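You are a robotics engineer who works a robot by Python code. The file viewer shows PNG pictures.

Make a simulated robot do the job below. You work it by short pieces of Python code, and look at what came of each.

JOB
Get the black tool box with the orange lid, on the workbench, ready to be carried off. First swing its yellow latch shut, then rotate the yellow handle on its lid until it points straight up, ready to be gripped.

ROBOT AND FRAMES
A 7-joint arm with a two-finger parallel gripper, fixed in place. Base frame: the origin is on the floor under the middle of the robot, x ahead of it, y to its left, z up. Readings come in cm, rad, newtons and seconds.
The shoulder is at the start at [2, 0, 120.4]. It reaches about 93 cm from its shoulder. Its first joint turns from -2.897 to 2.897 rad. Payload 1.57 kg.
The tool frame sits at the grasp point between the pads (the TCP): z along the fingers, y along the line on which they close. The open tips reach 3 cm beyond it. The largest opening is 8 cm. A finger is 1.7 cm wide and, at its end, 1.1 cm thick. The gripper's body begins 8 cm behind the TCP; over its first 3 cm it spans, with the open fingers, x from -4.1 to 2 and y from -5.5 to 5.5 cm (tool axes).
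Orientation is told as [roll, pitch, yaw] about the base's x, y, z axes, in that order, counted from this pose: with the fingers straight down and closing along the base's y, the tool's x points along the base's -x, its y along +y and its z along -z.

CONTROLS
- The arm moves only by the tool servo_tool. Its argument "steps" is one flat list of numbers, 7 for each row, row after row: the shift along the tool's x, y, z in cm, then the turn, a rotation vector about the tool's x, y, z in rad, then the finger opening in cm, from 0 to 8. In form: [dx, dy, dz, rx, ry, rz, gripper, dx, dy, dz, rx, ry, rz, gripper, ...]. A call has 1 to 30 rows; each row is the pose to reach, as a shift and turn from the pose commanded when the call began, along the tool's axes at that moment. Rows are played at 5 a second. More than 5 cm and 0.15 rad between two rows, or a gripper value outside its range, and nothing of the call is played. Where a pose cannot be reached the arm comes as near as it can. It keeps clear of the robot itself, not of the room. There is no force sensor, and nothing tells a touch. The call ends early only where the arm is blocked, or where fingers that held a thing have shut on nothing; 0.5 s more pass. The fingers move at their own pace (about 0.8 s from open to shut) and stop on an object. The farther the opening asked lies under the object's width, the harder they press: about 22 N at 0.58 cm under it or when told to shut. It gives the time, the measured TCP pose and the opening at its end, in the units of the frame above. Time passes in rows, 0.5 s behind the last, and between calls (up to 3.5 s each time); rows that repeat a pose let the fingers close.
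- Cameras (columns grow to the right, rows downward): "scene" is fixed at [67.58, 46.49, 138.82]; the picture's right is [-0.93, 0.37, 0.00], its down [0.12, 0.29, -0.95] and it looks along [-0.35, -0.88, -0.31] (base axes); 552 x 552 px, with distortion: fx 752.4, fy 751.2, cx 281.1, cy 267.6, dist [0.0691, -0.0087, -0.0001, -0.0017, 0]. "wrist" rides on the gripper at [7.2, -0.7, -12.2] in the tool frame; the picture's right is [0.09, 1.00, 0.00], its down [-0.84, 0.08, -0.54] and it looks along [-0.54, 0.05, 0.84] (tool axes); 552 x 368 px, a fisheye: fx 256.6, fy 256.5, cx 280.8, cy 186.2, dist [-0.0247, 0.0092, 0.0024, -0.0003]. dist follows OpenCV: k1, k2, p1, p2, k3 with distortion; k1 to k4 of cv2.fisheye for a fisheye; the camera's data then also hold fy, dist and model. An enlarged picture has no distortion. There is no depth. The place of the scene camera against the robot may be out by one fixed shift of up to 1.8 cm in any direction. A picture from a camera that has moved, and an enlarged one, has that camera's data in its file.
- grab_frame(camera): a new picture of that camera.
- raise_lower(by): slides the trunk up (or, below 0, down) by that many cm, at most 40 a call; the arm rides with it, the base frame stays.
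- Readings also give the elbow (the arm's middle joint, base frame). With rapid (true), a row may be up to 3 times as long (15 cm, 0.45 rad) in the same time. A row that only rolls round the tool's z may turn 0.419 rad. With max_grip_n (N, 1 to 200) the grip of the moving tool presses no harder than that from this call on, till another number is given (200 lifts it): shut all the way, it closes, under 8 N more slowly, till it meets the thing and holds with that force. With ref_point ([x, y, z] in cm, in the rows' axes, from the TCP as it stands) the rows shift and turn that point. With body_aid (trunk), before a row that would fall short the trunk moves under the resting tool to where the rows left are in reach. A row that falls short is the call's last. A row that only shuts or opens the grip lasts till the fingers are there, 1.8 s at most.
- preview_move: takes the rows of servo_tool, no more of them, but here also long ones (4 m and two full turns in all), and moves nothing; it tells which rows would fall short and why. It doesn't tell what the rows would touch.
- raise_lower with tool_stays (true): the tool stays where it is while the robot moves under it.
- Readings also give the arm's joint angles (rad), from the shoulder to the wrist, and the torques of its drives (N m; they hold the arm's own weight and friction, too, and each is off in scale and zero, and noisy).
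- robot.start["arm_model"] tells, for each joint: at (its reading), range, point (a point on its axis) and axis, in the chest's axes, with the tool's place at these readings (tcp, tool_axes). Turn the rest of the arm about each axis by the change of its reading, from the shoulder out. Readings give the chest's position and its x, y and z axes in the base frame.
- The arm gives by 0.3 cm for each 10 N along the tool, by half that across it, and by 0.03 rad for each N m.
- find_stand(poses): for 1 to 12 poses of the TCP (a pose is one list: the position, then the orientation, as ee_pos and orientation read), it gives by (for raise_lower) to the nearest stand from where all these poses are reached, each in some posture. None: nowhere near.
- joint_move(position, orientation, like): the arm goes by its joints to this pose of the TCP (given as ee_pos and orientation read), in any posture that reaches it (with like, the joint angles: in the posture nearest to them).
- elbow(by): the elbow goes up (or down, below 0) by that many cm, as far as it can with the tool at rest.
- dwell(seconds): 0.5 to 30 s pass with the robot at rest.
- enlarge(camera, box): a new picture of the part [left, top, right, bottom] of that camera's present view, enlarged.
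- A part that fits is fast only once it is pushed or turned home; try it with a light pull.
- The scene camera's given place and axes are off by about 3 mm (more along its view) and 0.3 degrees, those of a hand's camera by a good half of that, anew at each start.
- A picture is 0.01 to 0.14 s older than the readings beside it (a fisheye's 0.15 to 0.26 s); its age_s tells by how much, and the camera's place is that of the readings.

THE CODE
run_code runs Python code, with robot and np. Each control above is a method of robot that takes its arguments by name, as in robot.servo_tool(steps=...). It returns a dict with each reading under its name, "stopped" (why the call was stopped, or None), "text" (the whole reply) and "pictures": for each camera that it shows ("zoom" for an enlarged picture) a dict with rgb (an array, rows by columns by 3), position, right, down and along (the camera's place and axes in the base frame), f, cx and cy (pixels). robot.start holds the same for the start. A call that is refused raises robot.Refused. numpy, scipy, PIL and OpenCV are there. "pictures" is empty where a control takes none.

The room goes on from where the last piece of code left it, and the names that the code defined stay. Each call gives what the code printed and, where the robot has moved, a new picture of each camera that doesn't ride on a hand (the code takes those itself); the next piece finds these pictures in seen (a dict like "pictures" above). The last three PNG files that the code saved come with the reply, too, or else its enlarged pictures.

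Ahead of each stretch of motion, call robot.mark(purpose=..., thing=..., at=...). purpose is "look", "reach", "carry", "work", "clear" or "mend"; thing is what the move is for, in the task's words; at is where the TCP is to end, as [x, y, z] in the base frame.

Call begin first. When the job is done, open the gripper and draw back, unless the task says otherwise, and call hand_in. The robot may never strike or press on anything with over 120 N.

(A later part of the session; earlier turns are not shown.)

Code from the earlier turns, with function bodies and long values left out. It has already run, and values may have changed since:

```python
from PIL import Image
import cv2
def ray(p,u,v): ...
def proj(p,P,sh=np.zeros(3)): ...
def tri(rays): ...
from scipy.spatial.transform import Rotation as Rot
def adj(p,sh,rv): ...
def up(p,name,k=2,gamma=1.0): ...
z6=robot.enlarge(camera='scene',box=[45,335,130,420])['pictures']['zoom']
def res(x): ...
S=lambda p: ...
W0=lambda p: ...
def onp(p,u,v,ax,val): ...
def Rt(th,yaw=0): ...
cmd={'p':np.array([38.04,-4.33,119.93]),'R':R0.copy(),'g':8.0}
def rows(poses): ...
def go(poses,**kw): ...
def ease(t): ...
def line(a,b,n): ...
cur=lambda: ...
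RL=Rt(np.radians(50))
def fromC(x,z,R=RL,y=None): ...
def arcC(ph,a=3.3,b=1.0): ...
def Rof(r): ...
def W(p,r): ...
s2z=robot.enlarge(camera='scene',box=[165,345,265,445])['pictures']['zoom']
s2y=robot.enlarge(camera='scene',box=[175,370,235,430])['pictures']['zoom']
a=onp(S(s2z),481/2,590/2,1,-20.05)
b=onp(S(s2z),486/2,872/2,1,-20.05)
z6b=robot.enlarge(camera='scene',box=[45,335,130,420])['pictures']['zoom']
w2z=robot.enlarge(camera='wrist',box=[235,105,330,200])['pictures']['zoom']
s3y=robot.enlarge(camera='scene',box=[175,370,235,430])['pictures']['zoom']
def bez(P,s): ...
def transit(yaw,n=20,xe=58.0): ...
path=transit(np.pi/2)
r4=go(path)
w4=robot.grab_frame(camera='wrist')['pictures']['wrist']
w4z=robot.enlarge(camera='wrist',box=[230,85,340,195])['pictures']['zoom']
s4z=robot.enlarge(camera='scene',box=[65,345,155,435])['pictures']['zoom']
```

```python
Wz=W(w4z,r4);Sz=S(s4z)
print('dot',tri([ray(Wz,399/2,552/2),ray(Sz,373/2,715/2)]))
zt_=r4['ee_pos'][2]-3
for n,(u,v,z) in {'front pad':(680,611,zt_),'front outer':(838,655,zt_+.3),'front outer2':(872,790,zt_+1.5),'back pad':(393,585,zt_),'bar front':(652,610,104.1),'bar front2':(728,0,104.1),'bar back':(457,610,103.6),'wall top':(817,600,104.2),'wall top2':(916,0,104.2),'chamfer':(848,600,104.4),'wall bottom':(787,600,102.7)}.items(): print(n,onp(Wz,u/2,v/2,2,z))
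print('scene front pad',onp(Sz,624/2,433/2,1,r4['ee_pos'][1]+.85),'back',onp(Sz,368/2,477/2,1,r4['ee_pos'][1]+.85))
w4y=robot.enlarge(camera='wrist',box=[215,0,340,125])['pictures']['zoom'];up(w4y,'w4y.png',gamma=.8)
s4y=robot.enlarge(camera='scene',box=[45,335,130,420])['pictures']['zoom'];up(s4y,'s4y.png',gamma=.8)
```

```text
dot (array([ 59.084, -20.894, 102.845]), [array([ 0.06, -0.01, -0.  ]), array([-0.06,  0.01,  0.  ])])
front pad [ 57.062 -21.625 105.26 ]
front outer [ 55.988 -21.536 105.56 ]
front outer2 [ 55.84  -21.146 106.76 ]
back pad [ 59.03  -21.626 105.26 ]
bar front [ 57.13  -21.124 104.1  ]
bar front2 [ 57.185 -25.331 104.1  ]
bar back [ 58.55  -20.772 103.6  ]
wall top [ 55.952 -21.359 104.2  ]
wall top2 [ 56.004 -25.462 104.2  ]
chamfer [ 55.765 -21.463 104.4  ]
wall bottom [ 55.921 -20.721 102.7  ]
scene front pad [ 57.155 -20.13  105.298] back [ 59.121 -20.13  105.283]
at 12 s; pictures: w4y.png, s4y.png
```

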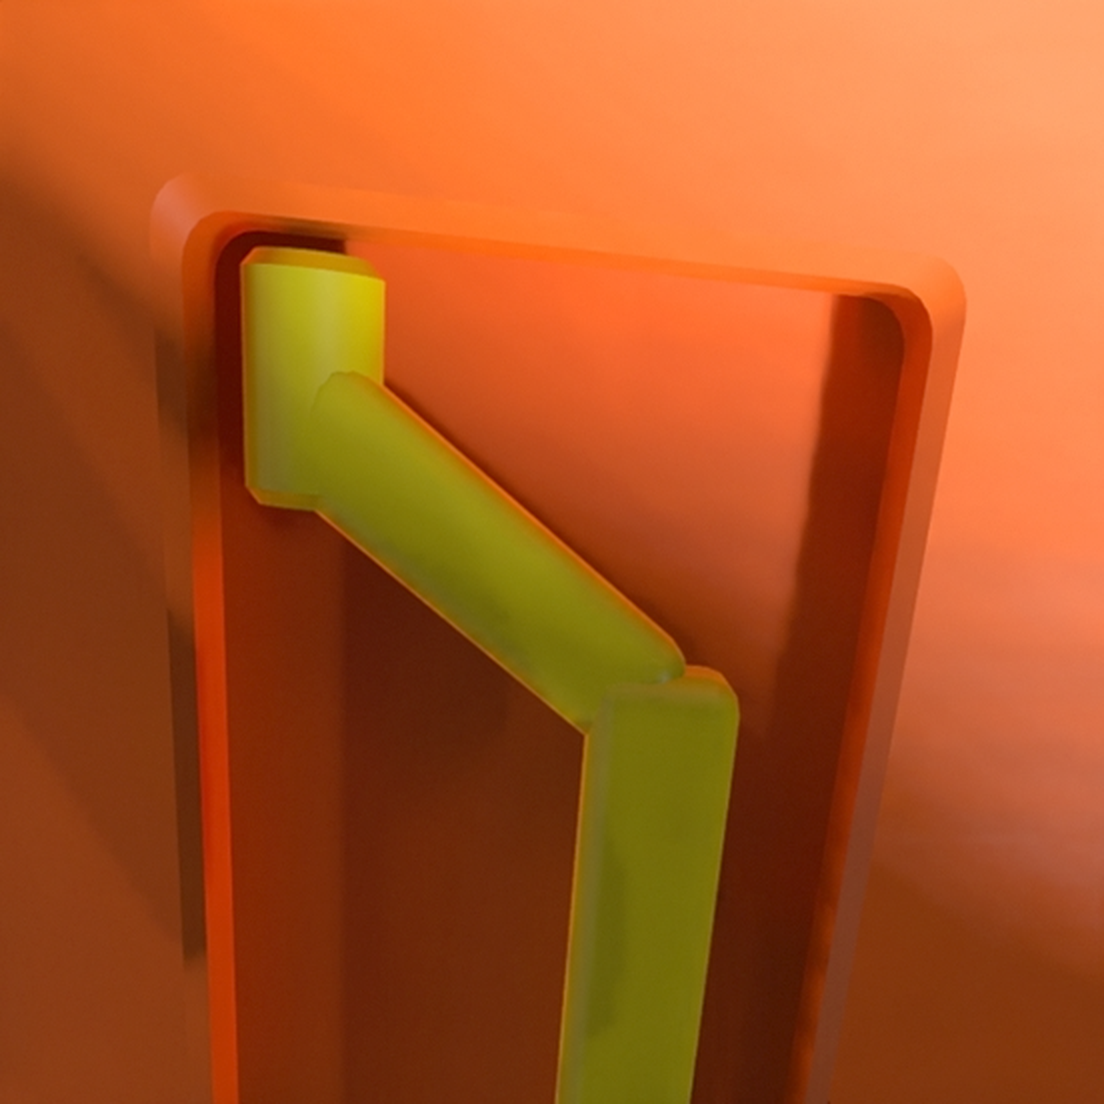

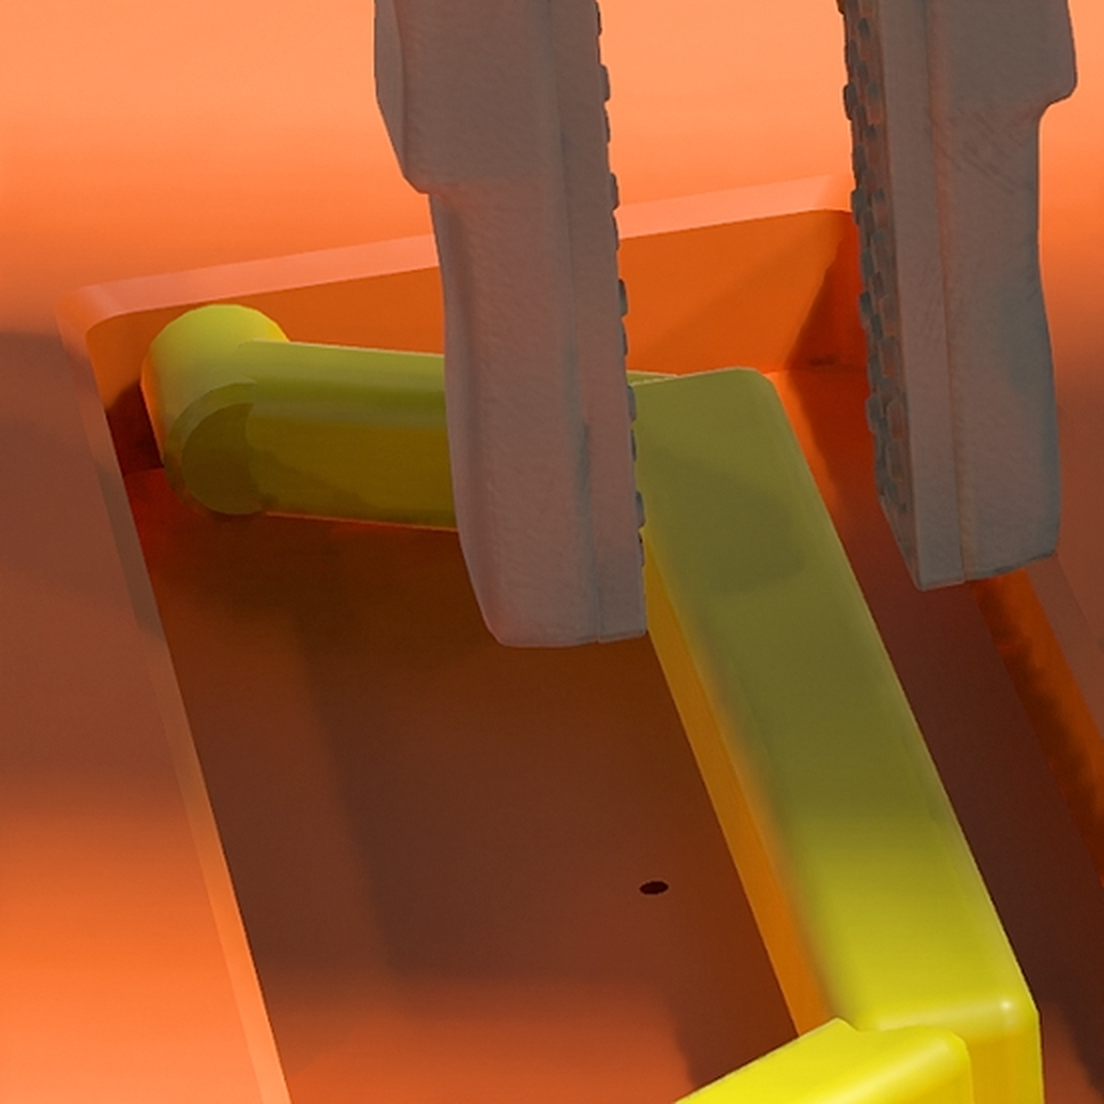

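```python
Wy=W(w4y,r4)
print('pivot',onp(Wy,242/2,300/2,2,103.65),onp(Wy,385/2,315/2,2,103.65),'bar',onp(Wy,738/2,730/2,2,104.1))
RH=Rt(0,np.pi/2+.004)
path=[(np.array([57.92,-21.1,z]),RH,1.8) for z in (107.8,107.3,106.95,106.75)]
robot.mark(purpose='reach',thing='yellow handle',at=[57.92,-21.1,106.05])
r5=go(path)
w5z=robot.enlarge(camera='wrist',box=[245,110,325,190])['pictures']['zoom'];up(w5z,'w5z.png',gamma=.8)
s5z=robot.enlarge(camera='scene',box=[65,345,155,435])['pictures']['zoom'];up(s5z,'s5z.png',gamma=.8)
```

```text
pivot [ 61.789 -28.826 103.65 ] [ 60.588 -28.839 103.65 ] bar [ 57.189 -26.018 104.1  ]
t: 13.3
ee_pos: [57.94, -20.97, 106.92]
orientation: [0.001, 0.0, 1.574]
width: 1.78
joint angles: [0.077, 0.86, -0.499, 1.274, 0.415, 1.11, -2.185]
joint torques: [1.01, -18.35, -2.54, -5.21, -0.15, 0.19, -0.04]
elbow: [31.07, -3.9, 141.54]
joints allow a turn about the tool's z of: [5.585, -1.571]
trunk travel left (down, up): [-38.4, 9.6]
chest position: [-0.05, -0.06, 120.49]
chest axes: [[1.0, 0.0, -0.0001], [0.0, 1.0, 0.0], [0.0001, 0.0, 1.0]]
cmd [ 57.92 -21.1  106.75] stopped None
at 13 s; pictures: scene, w5z.png, s5z.png
```

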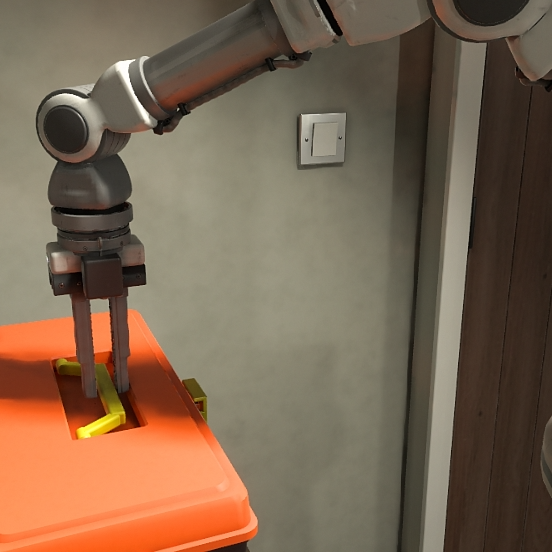

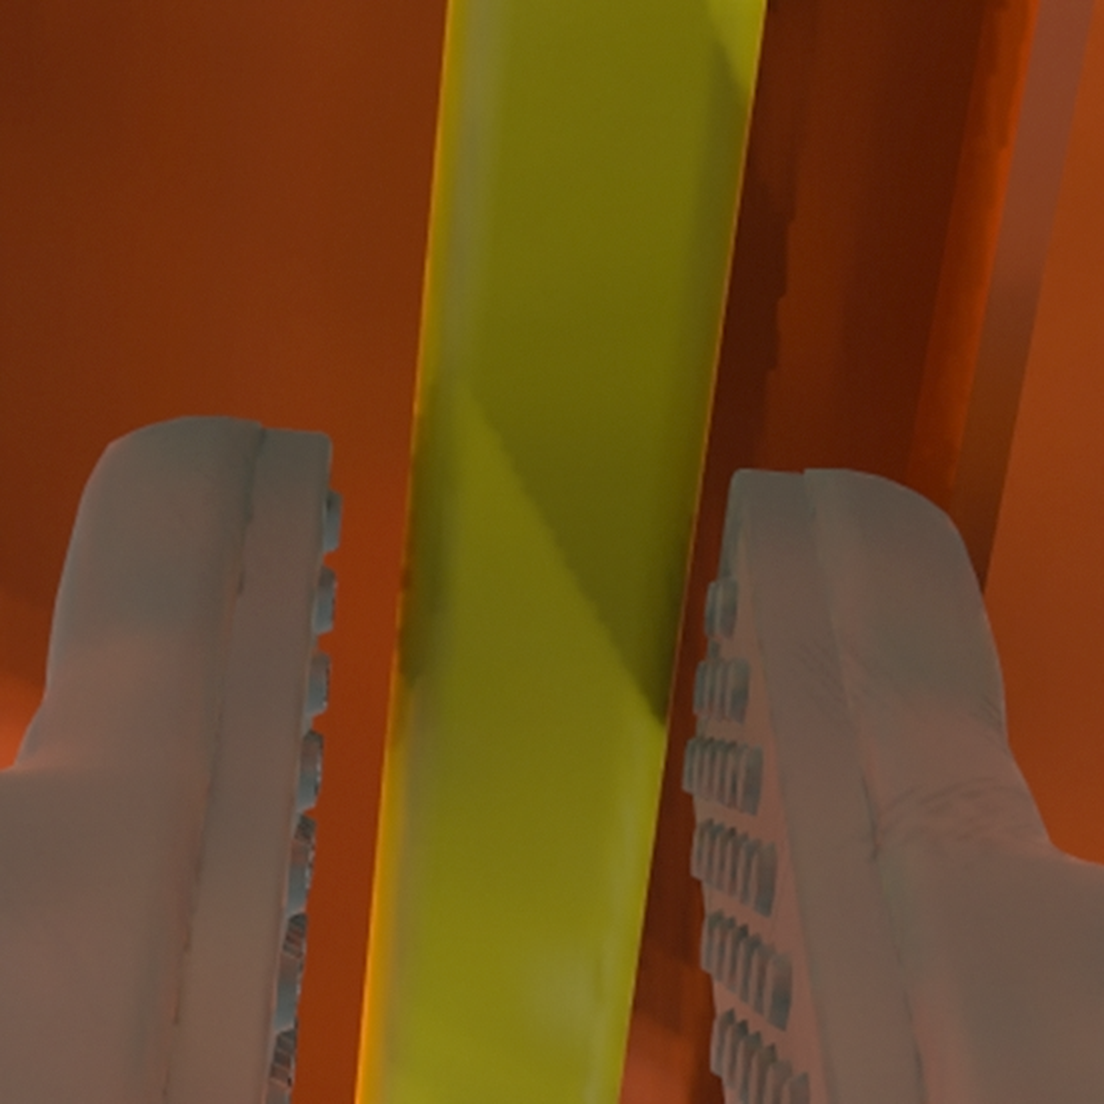

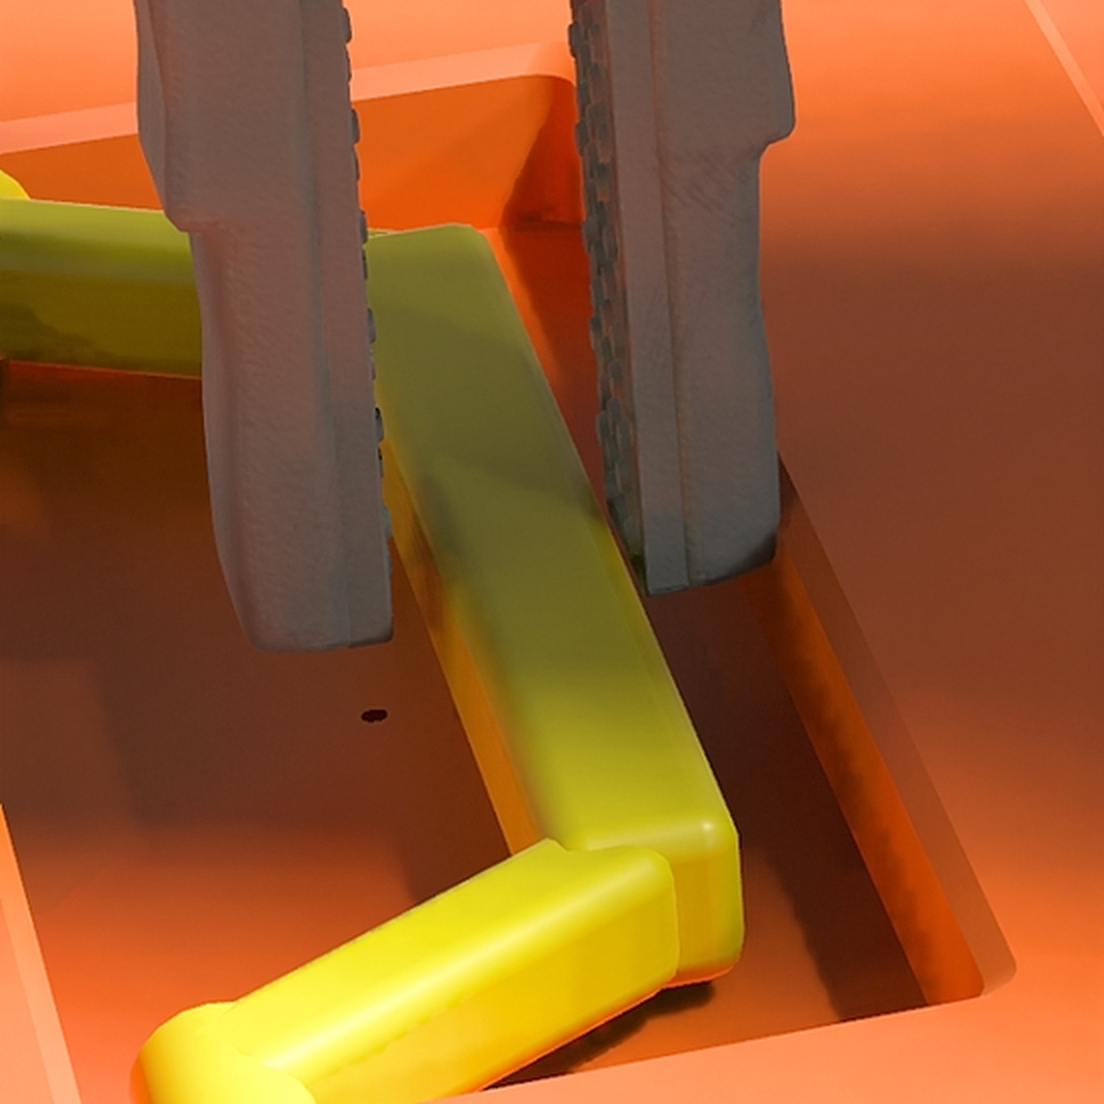

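```python
path=[(np.array([57.94,-21.1,z]),RH,1.8) for z in (106.45,106.15,105.95)]+[(np.array([x,-21.1,105.92]),RH,0.) for x in (57.9,57.83,57.8)]
robot.mark(purpose='reach',thing='yellow handle',at=[57.8,-21.1,105.92])
r6=go(path,max_grip_n=7)
w6z=robot.enlarge(camera='wrist',box=[245,110,325,190])['pictures']['zoom'];up(w6z,'w6z.png',gamma=.8)
s6z=robot.enlarge(camera='scene',box=[65,345,155,435])['pictures']['zoom'];up(s6z,'s6z.png',gamma=.8)
```

```text
t: 15.3
ee_pos: [57.76, -21.01, 105.88]
orientation: [0.004, 0.0, 1.574]
width: 1.4
joint angles: [0.066, 0.874, -0.518, 1.281, 0.44, 1.1, -2.201]
joint torques: [-0.41, -19.57, -2.68, -5.36, 0.08, -0.13, 0.0]
elbow: [31.49, -3.58, 140.97]
joints allow a turn about the tool's z of: [5.585, -1.571]
trunk travel left (down, up): [-38.4, 9.6]
chest position: [0.02, -0.05, 120.37]
chest axes: [[1.0, 0.0, 0.0], [0.0, 1.0, 0.0001], [0.0, -0.0001, 1.0]]
cmd [ 57.8  -21.1  105.92] stopped None
at 15 s; pictures: scene, w6z.png, s6z.png
```

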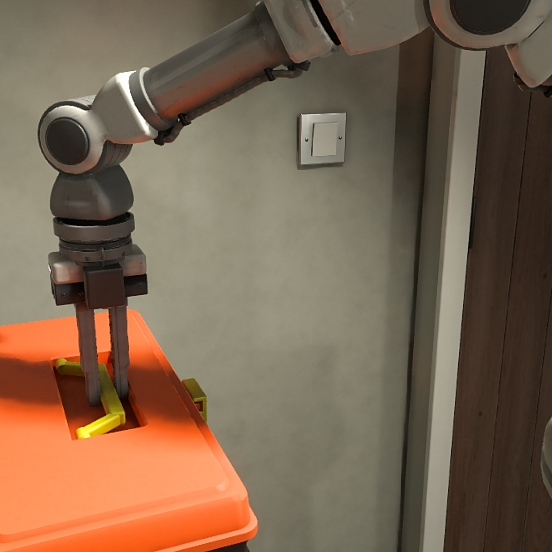

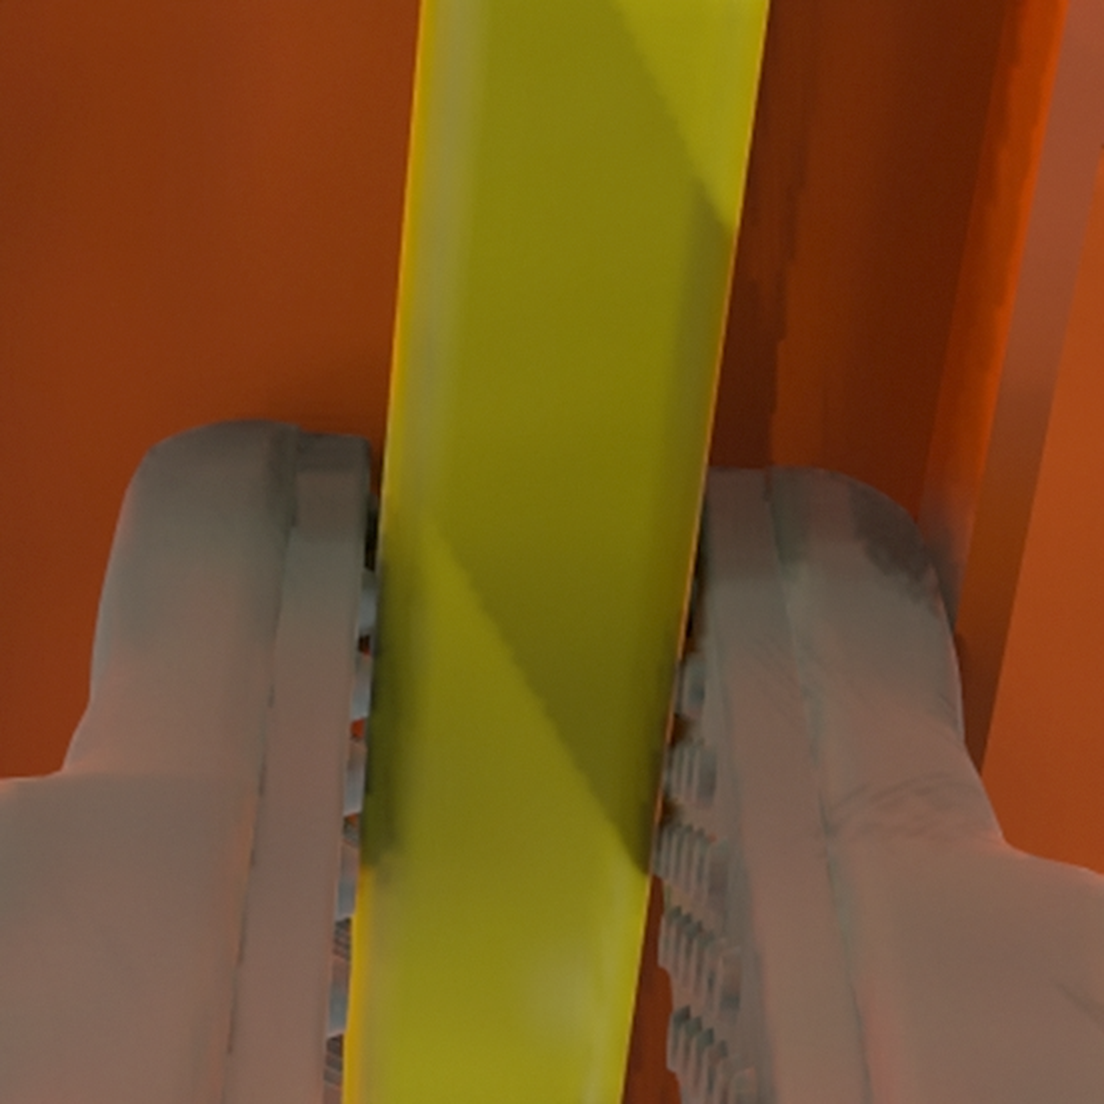

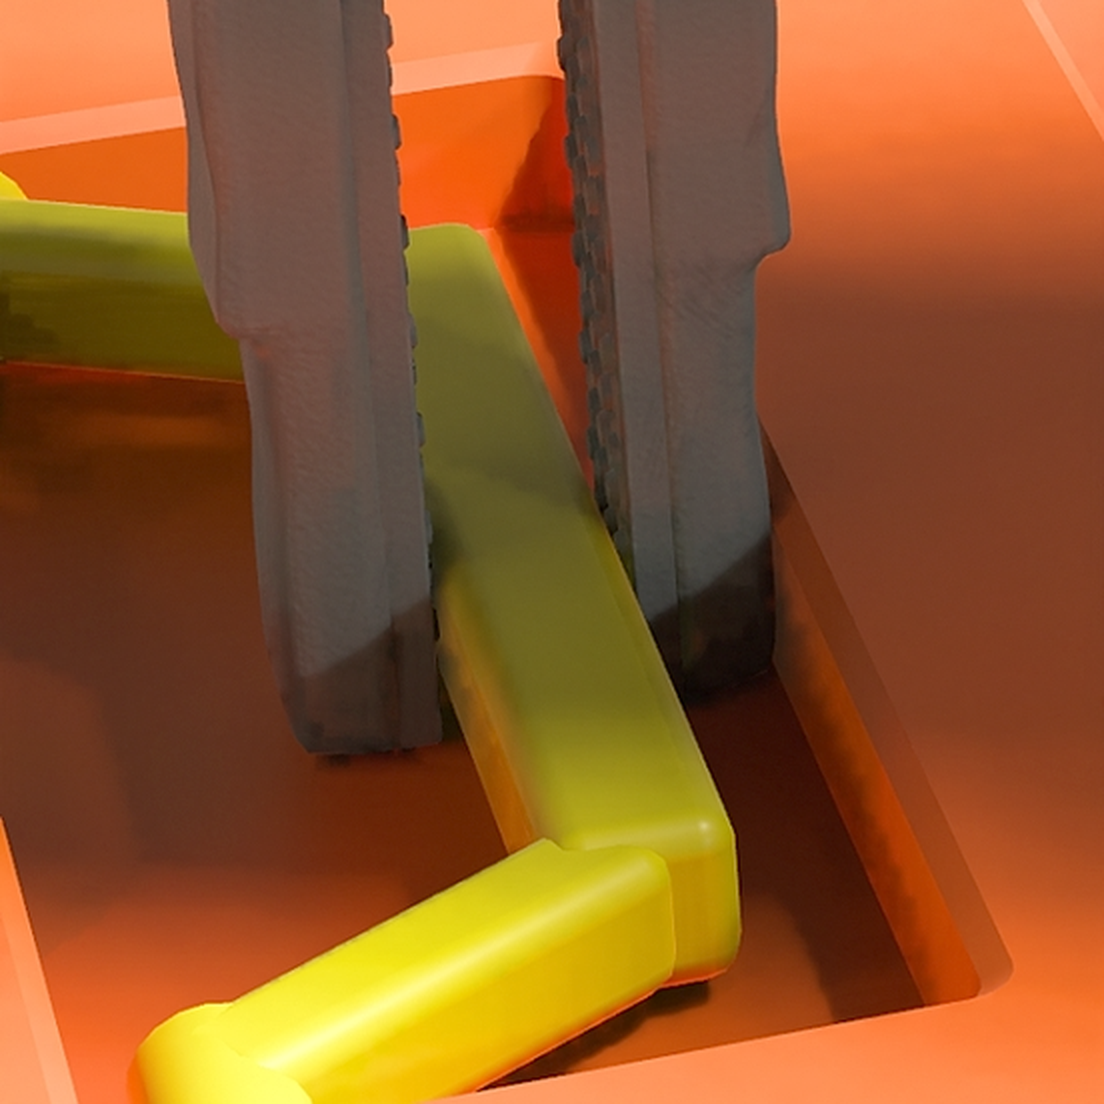

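```python
def hp(ph,dz=0,g=0.,dx=0):
    a=np.radians(ph)
    return (np.array([61.1-3.3*np.cos(a)+dx,-21.1,105.92+4.0*np.sin(a)+.62*(1-np.cos(a))+dz]),RH,g)
path=[hp(p) for p in (2,6,12,18,24,30,35,38)]
robot.mark(purpose='work',thing='yellow handle',at=[float(v) for v in path[-1][0]])
r7=go(path)
w7z=robot.enlarge(camera='wrist',box=[245,110,325,190])['pictures']['zoom'];up(w7z,'w7z.png',gamma=.8)
s7z=robot.enlarge(camera='scene',box=[40,325,160,445])['pictures']['zoom'];up(s7z,'s7z.png',gamma=.9)
```

```text
t: 17.4
ee_pos: [58.45, -21.16, 108.42]
orientation: [0.007, -0.002, 1.573]
width: 1.95
joint angles: [0.072, 0.864, -0.52, 1.218, 0.421, 1.171, -2.176]
joint torques: [1.02, -20.83, -3.96, -7.08, -0.32, -0.37, 0.0]
elbow: [31.21, -3.86, 141.6]
joints allow a turn about the tool's z of: [5.585, -1.396]
trunk travel left (down, up): [-38.4, 9.6]
chest position: [0.03, -0.04, 120.37]
chest axes: [[1.0, 0.0, -0.0002], [0.0, 1.0, -0.0001], [0.0002, 0.0001, 1.0]]
cmd [ 58.5   -21.1   108.514] stopped None
at 17 s; pictures: scene, w7z.png, s7z.png
```

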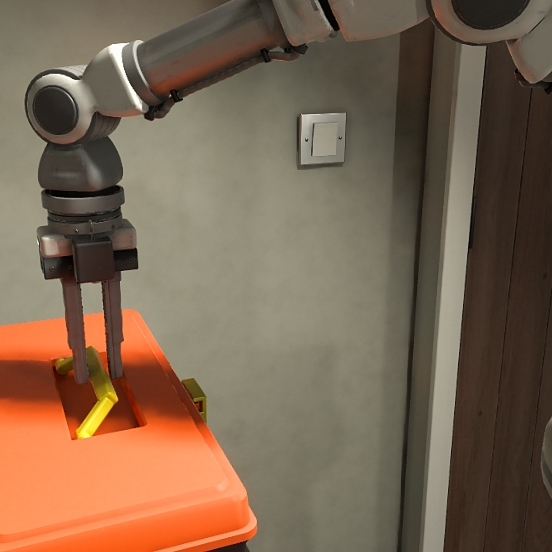

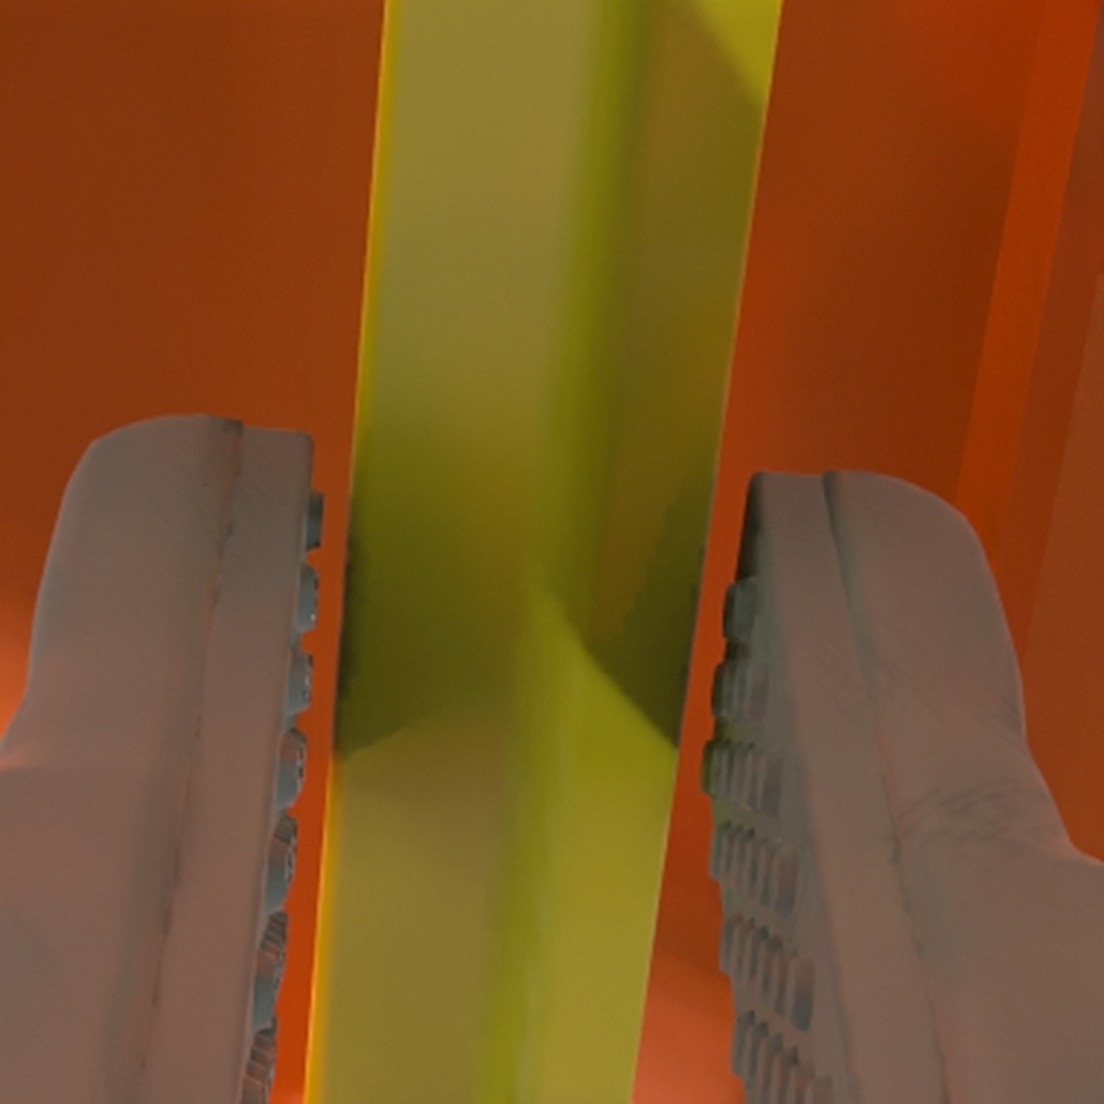

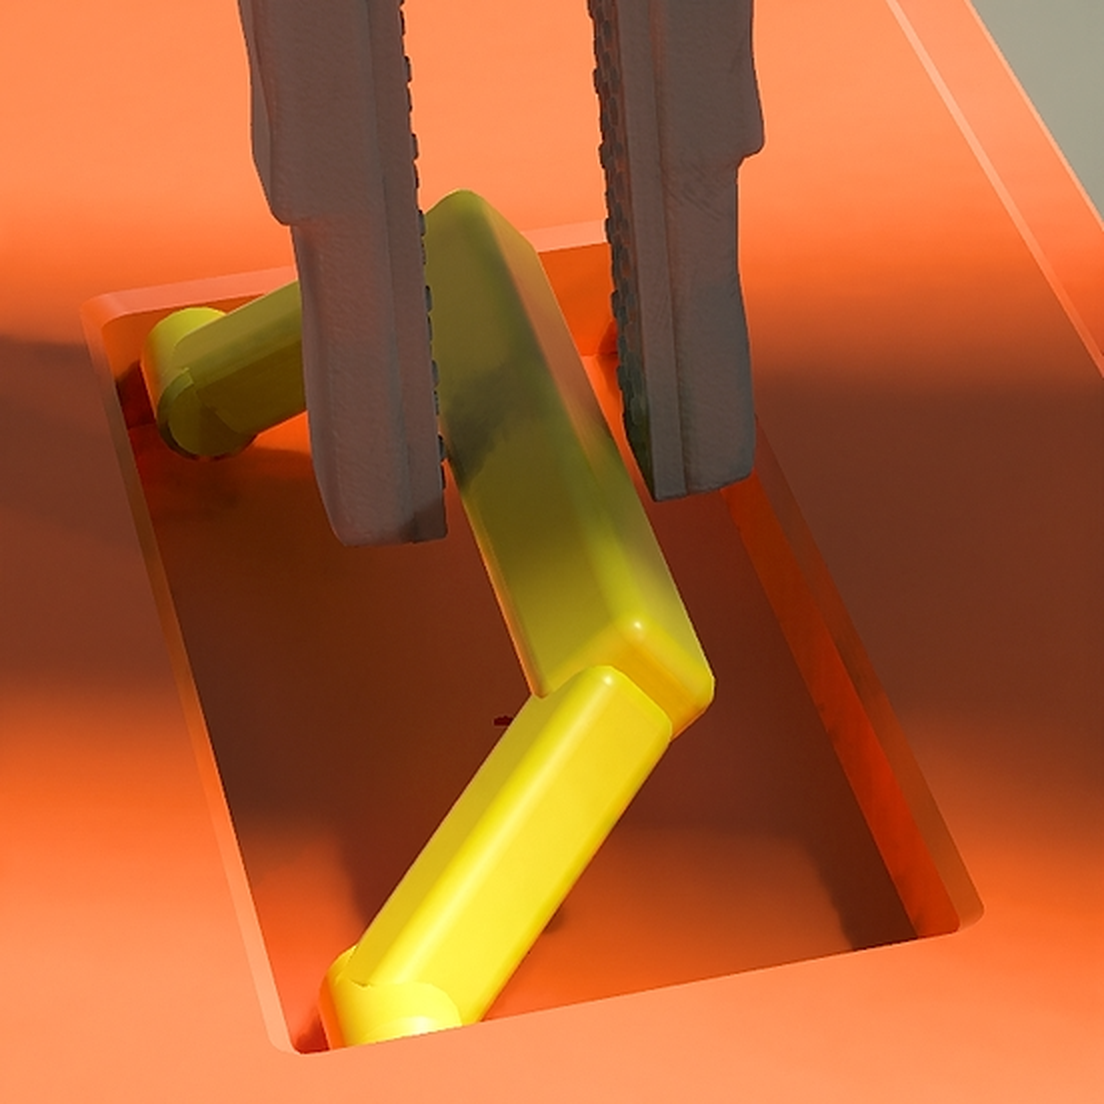

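```python
G=2.3
def hq(ph,depth):
    a=np.radians(ph)
    return (np.array([61.12-4.0*np.cos(a)-.7*np.sin(a)+G/2,-21.1,103.6+4.0*np.sin(a)-.7*np.cos(a)-depth+3]),RH,G)
path=[(np.array([58.5,-21.1,108.45]),RH,G),(np.array([58.5,-21.1,108.1]),RH,G),(np.array([58.52,-21.1,107.65]),RH,G)]+[hq(p,d) for p,d in ((38,1.05),(44,1.05),(51,1.05),(58,1.05),(65,1.1),(72,1.15),(78,1.25),(83,1.35),(87,1.45),(89.5,1.5))]
print(np.array([p[0] for p in path]))
robot.mark(purpose='work',thing='yellow handle',at=[float(v) for v in path[-1][0]])
r8=go(path)
w8=robot.grab_frame(camera='wrist')['pictures']['wrist'];up(w8,'w8.png')
w8z=robot.enlarge(camera='wrist',box=[245,110,325,190])['pictures']['zoom'];up(w8z,'w8z.png',gamma=.8)
s8z=robot.enlarge(camera='scene',box=[30,315,160,445])['pictures']['zoom'];up(s8z,'s8z.png',gamma=.9)
```

```text
[[ 58.5   -21.1   108.45 ]
 [ 58.5   -21.1   108.1  ]
 [ 58.52  -21.1   107.65 ]
 [ 58.687 -21.1   107.461]
 [ 58.906 -21.1   107.825]
 [ 59.209 -21.1   108.218]
 [ 59.557 -21.1   108.571]
 [ 59.945 -21.1   108.829]
 [ 60.368 -21.1   109.038]
 [ 60.754 -21.1   109.117]
 [ 61.088 -21.1   109.135]
 [ 61.362 -21.1   109.108]
 [ 61.535 -21.1   109.094]]
t: 20.4
ee_pos: [61.65, -21.1, 109.16]
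orientation: [-0.002, 0.004, 1.574]
width: 2.19
joint angles: [0.101, 0.937, -0.501, 1.044, 0.419, 1.25, -2.126]
joint torques: [0.76, -19.39, -2.75, -6.05, -0.06, 0.05, 0.0]
elbow: [32.54, -4.57, 139.24]
joints allow a turn about the tool's z of: [5.411, -1.047]
trunk travel left (down, up): [-38.4, 9.6]
chest position: [0.02, -0.05, 120.37]
chest axes: [[1.0, 0.0, 0.0], [0.0, 1.0, 0.0], [0.0, 0.0, 1.0]]
cmd [ 61.535 -21.1   109.094] stopped None
at 20 s; pictures: scene, w8.png, w8z.png, s8z.png
```

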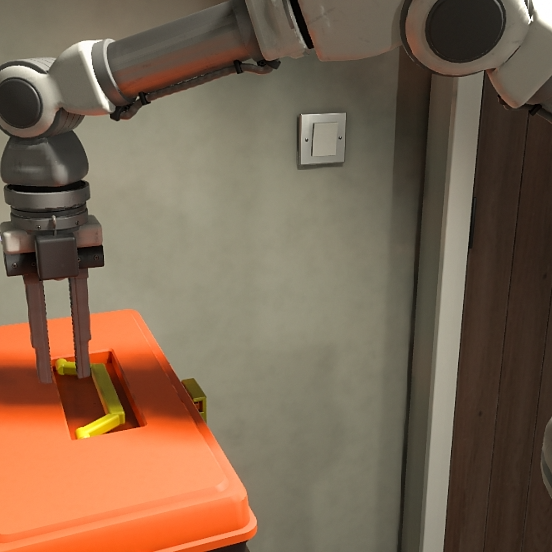

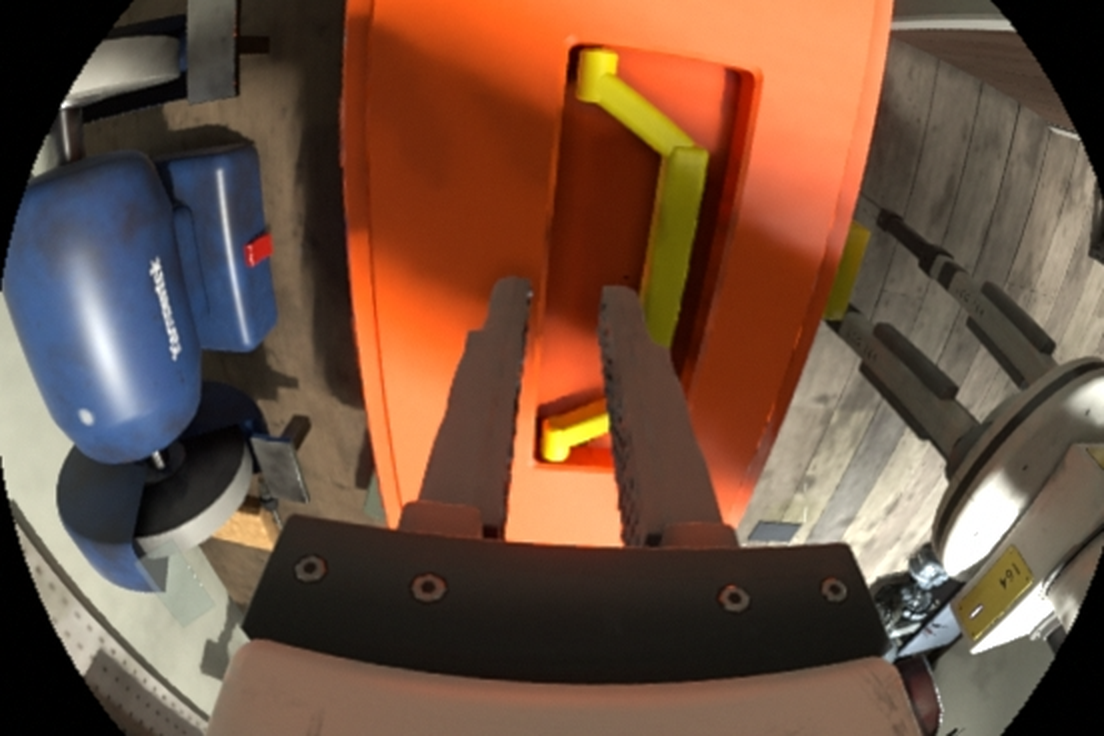

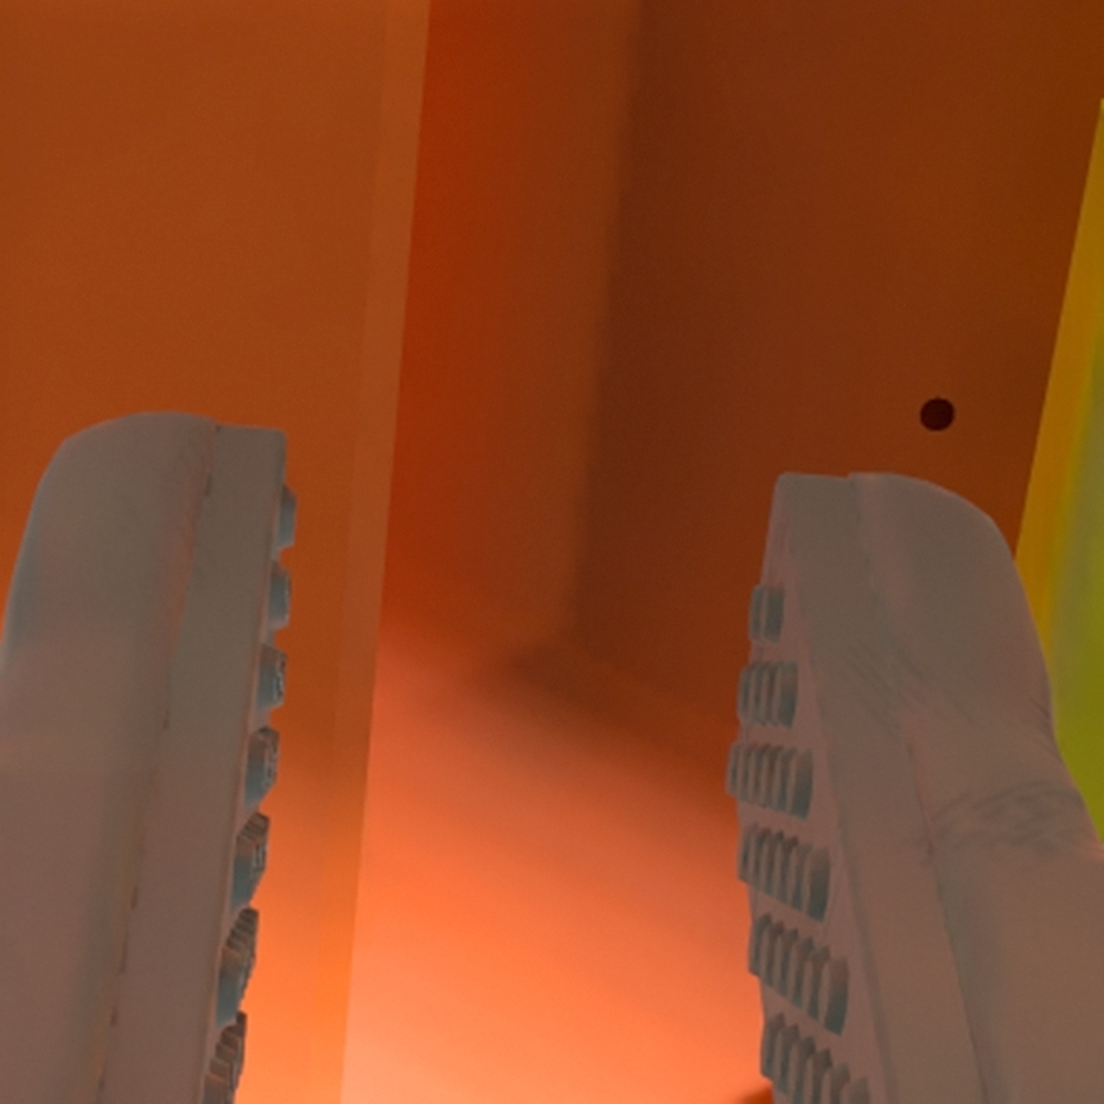

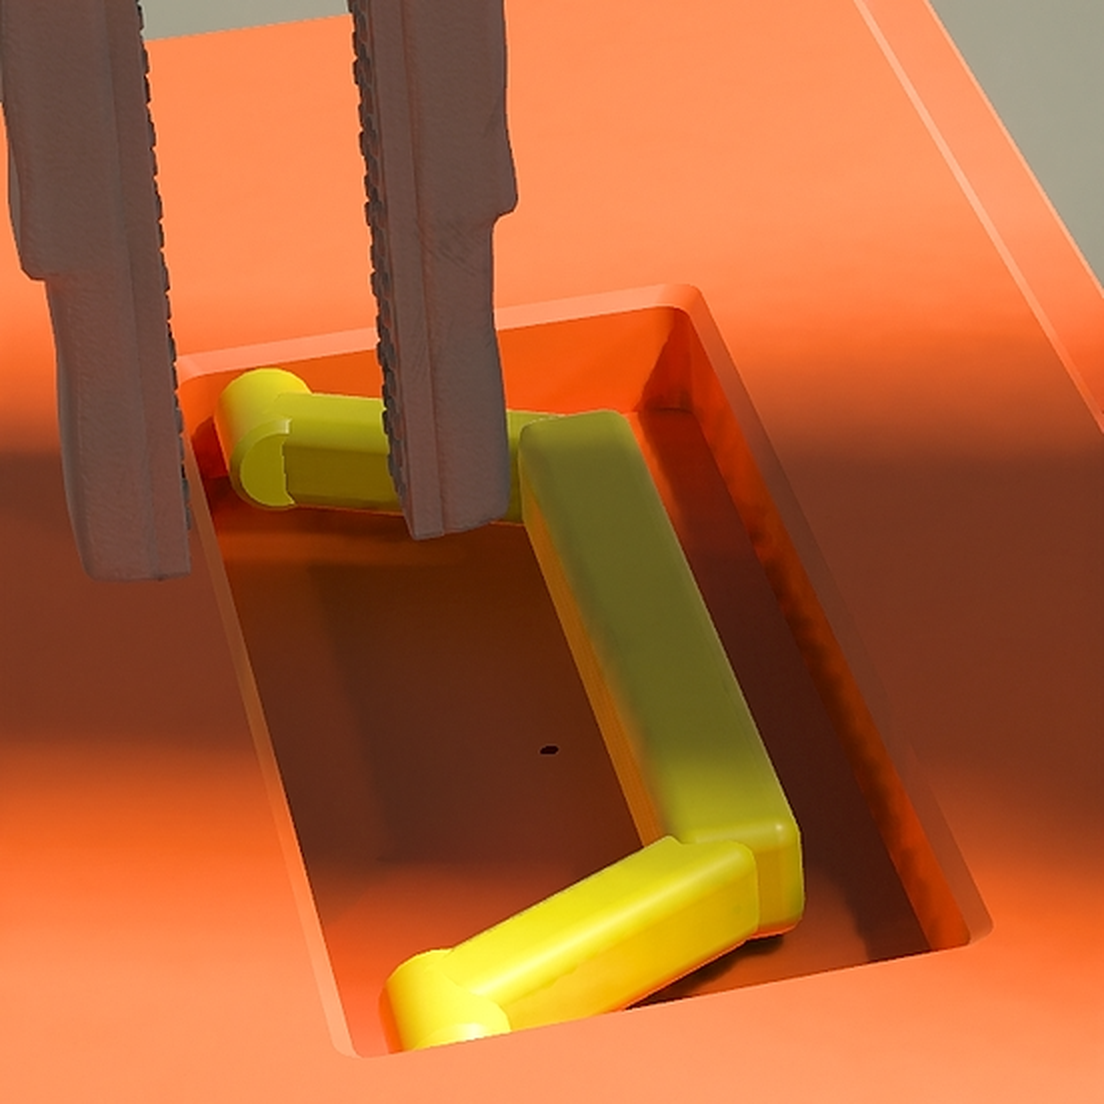

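```python
def barpts(ph,xp,zp,y0=-26.72,y1=-15.55,r=.22,rc=3.3,h=.7):
    a=np.radians(ph);u=np.array([-np.cos(a),0,np.sin(a)]);n=np.array([np.sin(a),0,np.cos(a)])
    rng=np.random.default_rng(0);d=rng.normal(size=(400,3));d/=np.linalg.norm(d,axis=1)[:,None]
    return np.vstack([np.array([xp,y,zp])+u*(rc+su*(h-r))+n*sn*(h-r)+r*d for y in(y0+r,y1-r) for su in(-1,1) for sn in(-1,1)])
def over(p,name,*sets,k=2):
    im=np.array(Image.fromarray(p['rgb']).resize((552*k,552*k),Image.LANCZOS))
    for P,c in zip(sets,[(0,0,255),(0,255,255),(255,0,255)]):
        q=(proj(p,P)+.5)*k-.5;hull=cv2.convexHull((q*16).astype(np.int32));cv2.polylines(im,[hull],True,c,1,cv2.LINE_AA,4)
    Image.fromarray(im).save(name)
over(S(s8z),'o8.png',barpts(0,61.24,103.6))
over(S(s7z),'o7.png',barpts(38,61.26,103.6))
for p,u,v,r in((s7z,655,501,r7),(s7z,446,537,r7),(s6z,441,743,r6),(s8z,414,540,r8)): print(onp(S(p),u/2,v/2,1,r['ee_pos'][1]+.85),r['ee_pos'],r['width'])
Wz=W(w8z,r8);print('dot',onp(Wz,937/2,414/2,2,102.8),onp(W(w4z,r4),399/2,552/2,2,102.8))
print('dot scene',onp(S(s8z),549/2,750/2,2,102.8),onp(S(s4z),373/2,715/2,2,102.8),onp(S(z6),675/2,885/2,2,102.8))
```

```text
[ 57.544 -20.31  105.38 ] [58.45, -21.16, 108.42] 1.95
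[ 59.675 -20.31  105.361] [58.45, -21.16, 108.42] 1.95
[ 58.726 -20.16  102.889] [57.76, -21.01, 105.88] 1.4
[ 60.522 -20.25  106.043] [61.65, -21.1, 109.16] 2.19
dot [ 59.211 -20.831 102.8  ] [ 59.028 -20.87  102.8  ]
dot scene [ 59.172 -21.009 102.8  ] [ 59.13  -20.982 102.8  ] [ 58.965 -20.957 102.8  ]
at 20 s; pictures: o8.png, o7.png
```

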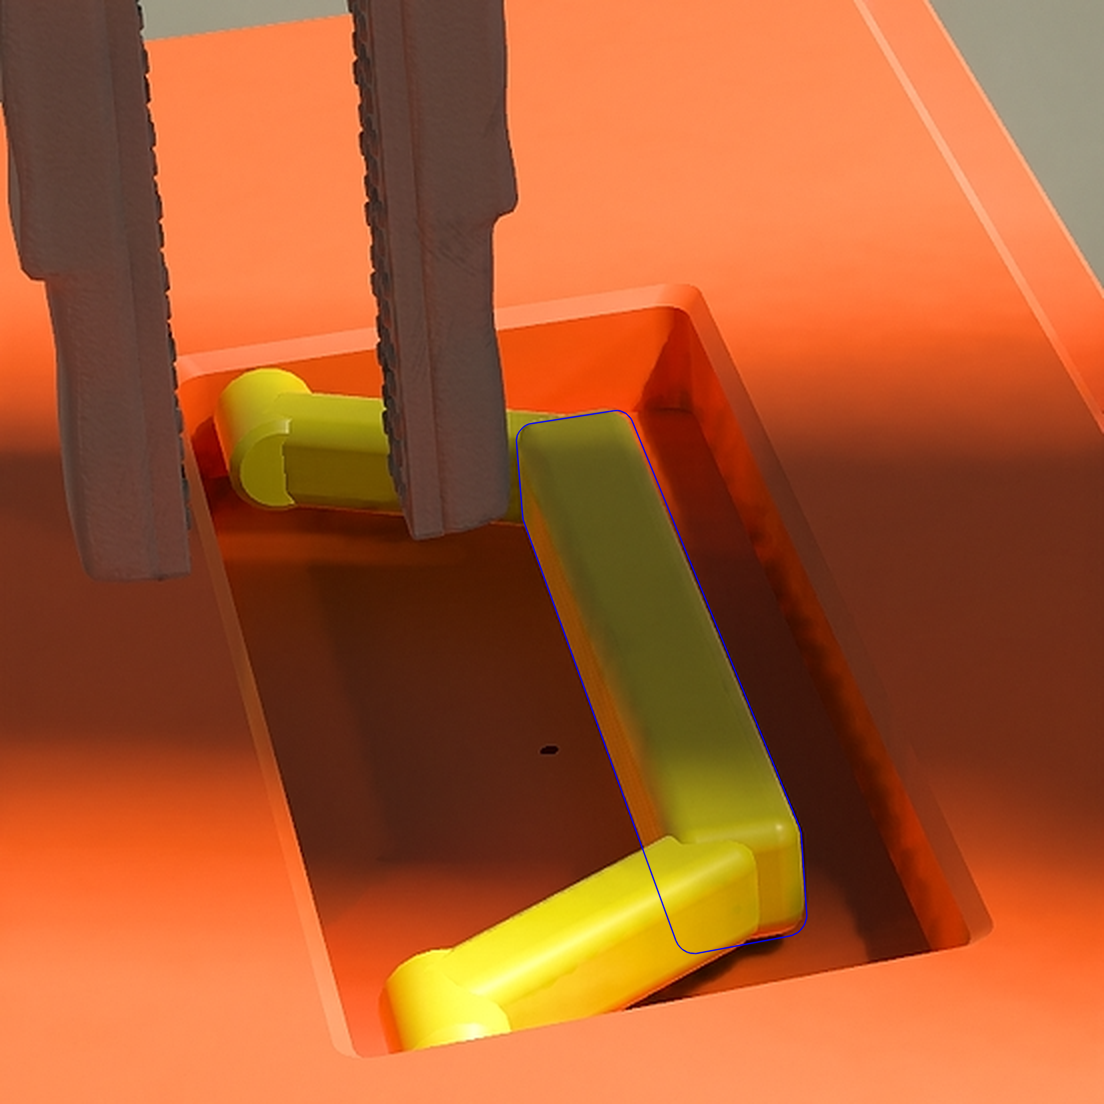

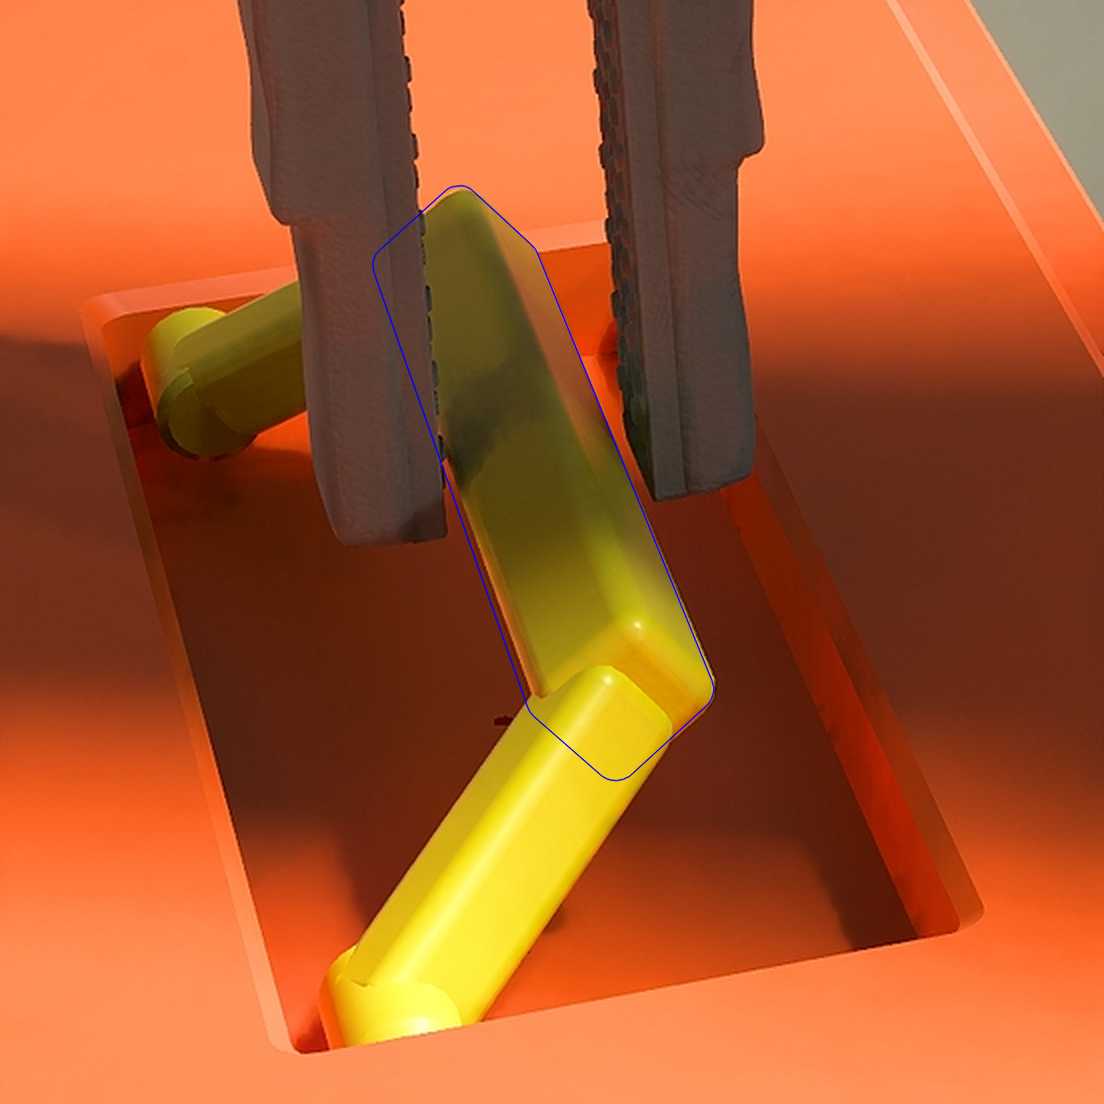

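```python
p0=cmd['p'].copy()
P=[p0,[58.6,-21.1,109.1],[57.96,-21.1,108.8],[57.96,-21.1,107.6]]
path=[(bez(P,s),RH,1.8) for s in (.08,.22,.42,.65,.86,1)]
robot.mark(purpose='mend',thing='yellow handle',at=[57.85,-21.1,105.85])
r9=go(path,max_grip_n=200)
w9z=robot.enlarge(camera='wrist',box=[245,110,325,190])['pictures']['zoom'];up(w9z,'w9z.png',gamma=.8)
s9z=robot.enlarge(camera='scene',box=[65,345,155,435])['pictures']['zoom'];up(s9z,'s9z.png',gamma=.8)
```

```text
t: 22.1
ee_pos: [57.83, -21.06, 107.55]
orientation: [-0.002, 0.002, 1.574]
width: 1.8
joint angles: [0.061, 0.855, -0.525, 1.271, 0.431, 1.124, -2.194]
joint torques: [0.18, -19.25, -3.15, -5.68, -0.12, -0.03, 0.05]
elbow: [30.94, -3.68, 141.82]
joints allow a turn about the tool's z of: [5.585, -1.571]
trunk travel left (down, up): [-38.4, 9.6]
chest position: [-0.06, 0.02, 120.49]
chest axes: [[1.0, 0.0, 0.0], [0.0, 1.0, 0.0], [0.0, 0.0, 1.0]]
cmd [ 57.96 -21.1  107.6 ] stopped None
at 22 s; pictures: scene, w9z.png, s9z.png
```

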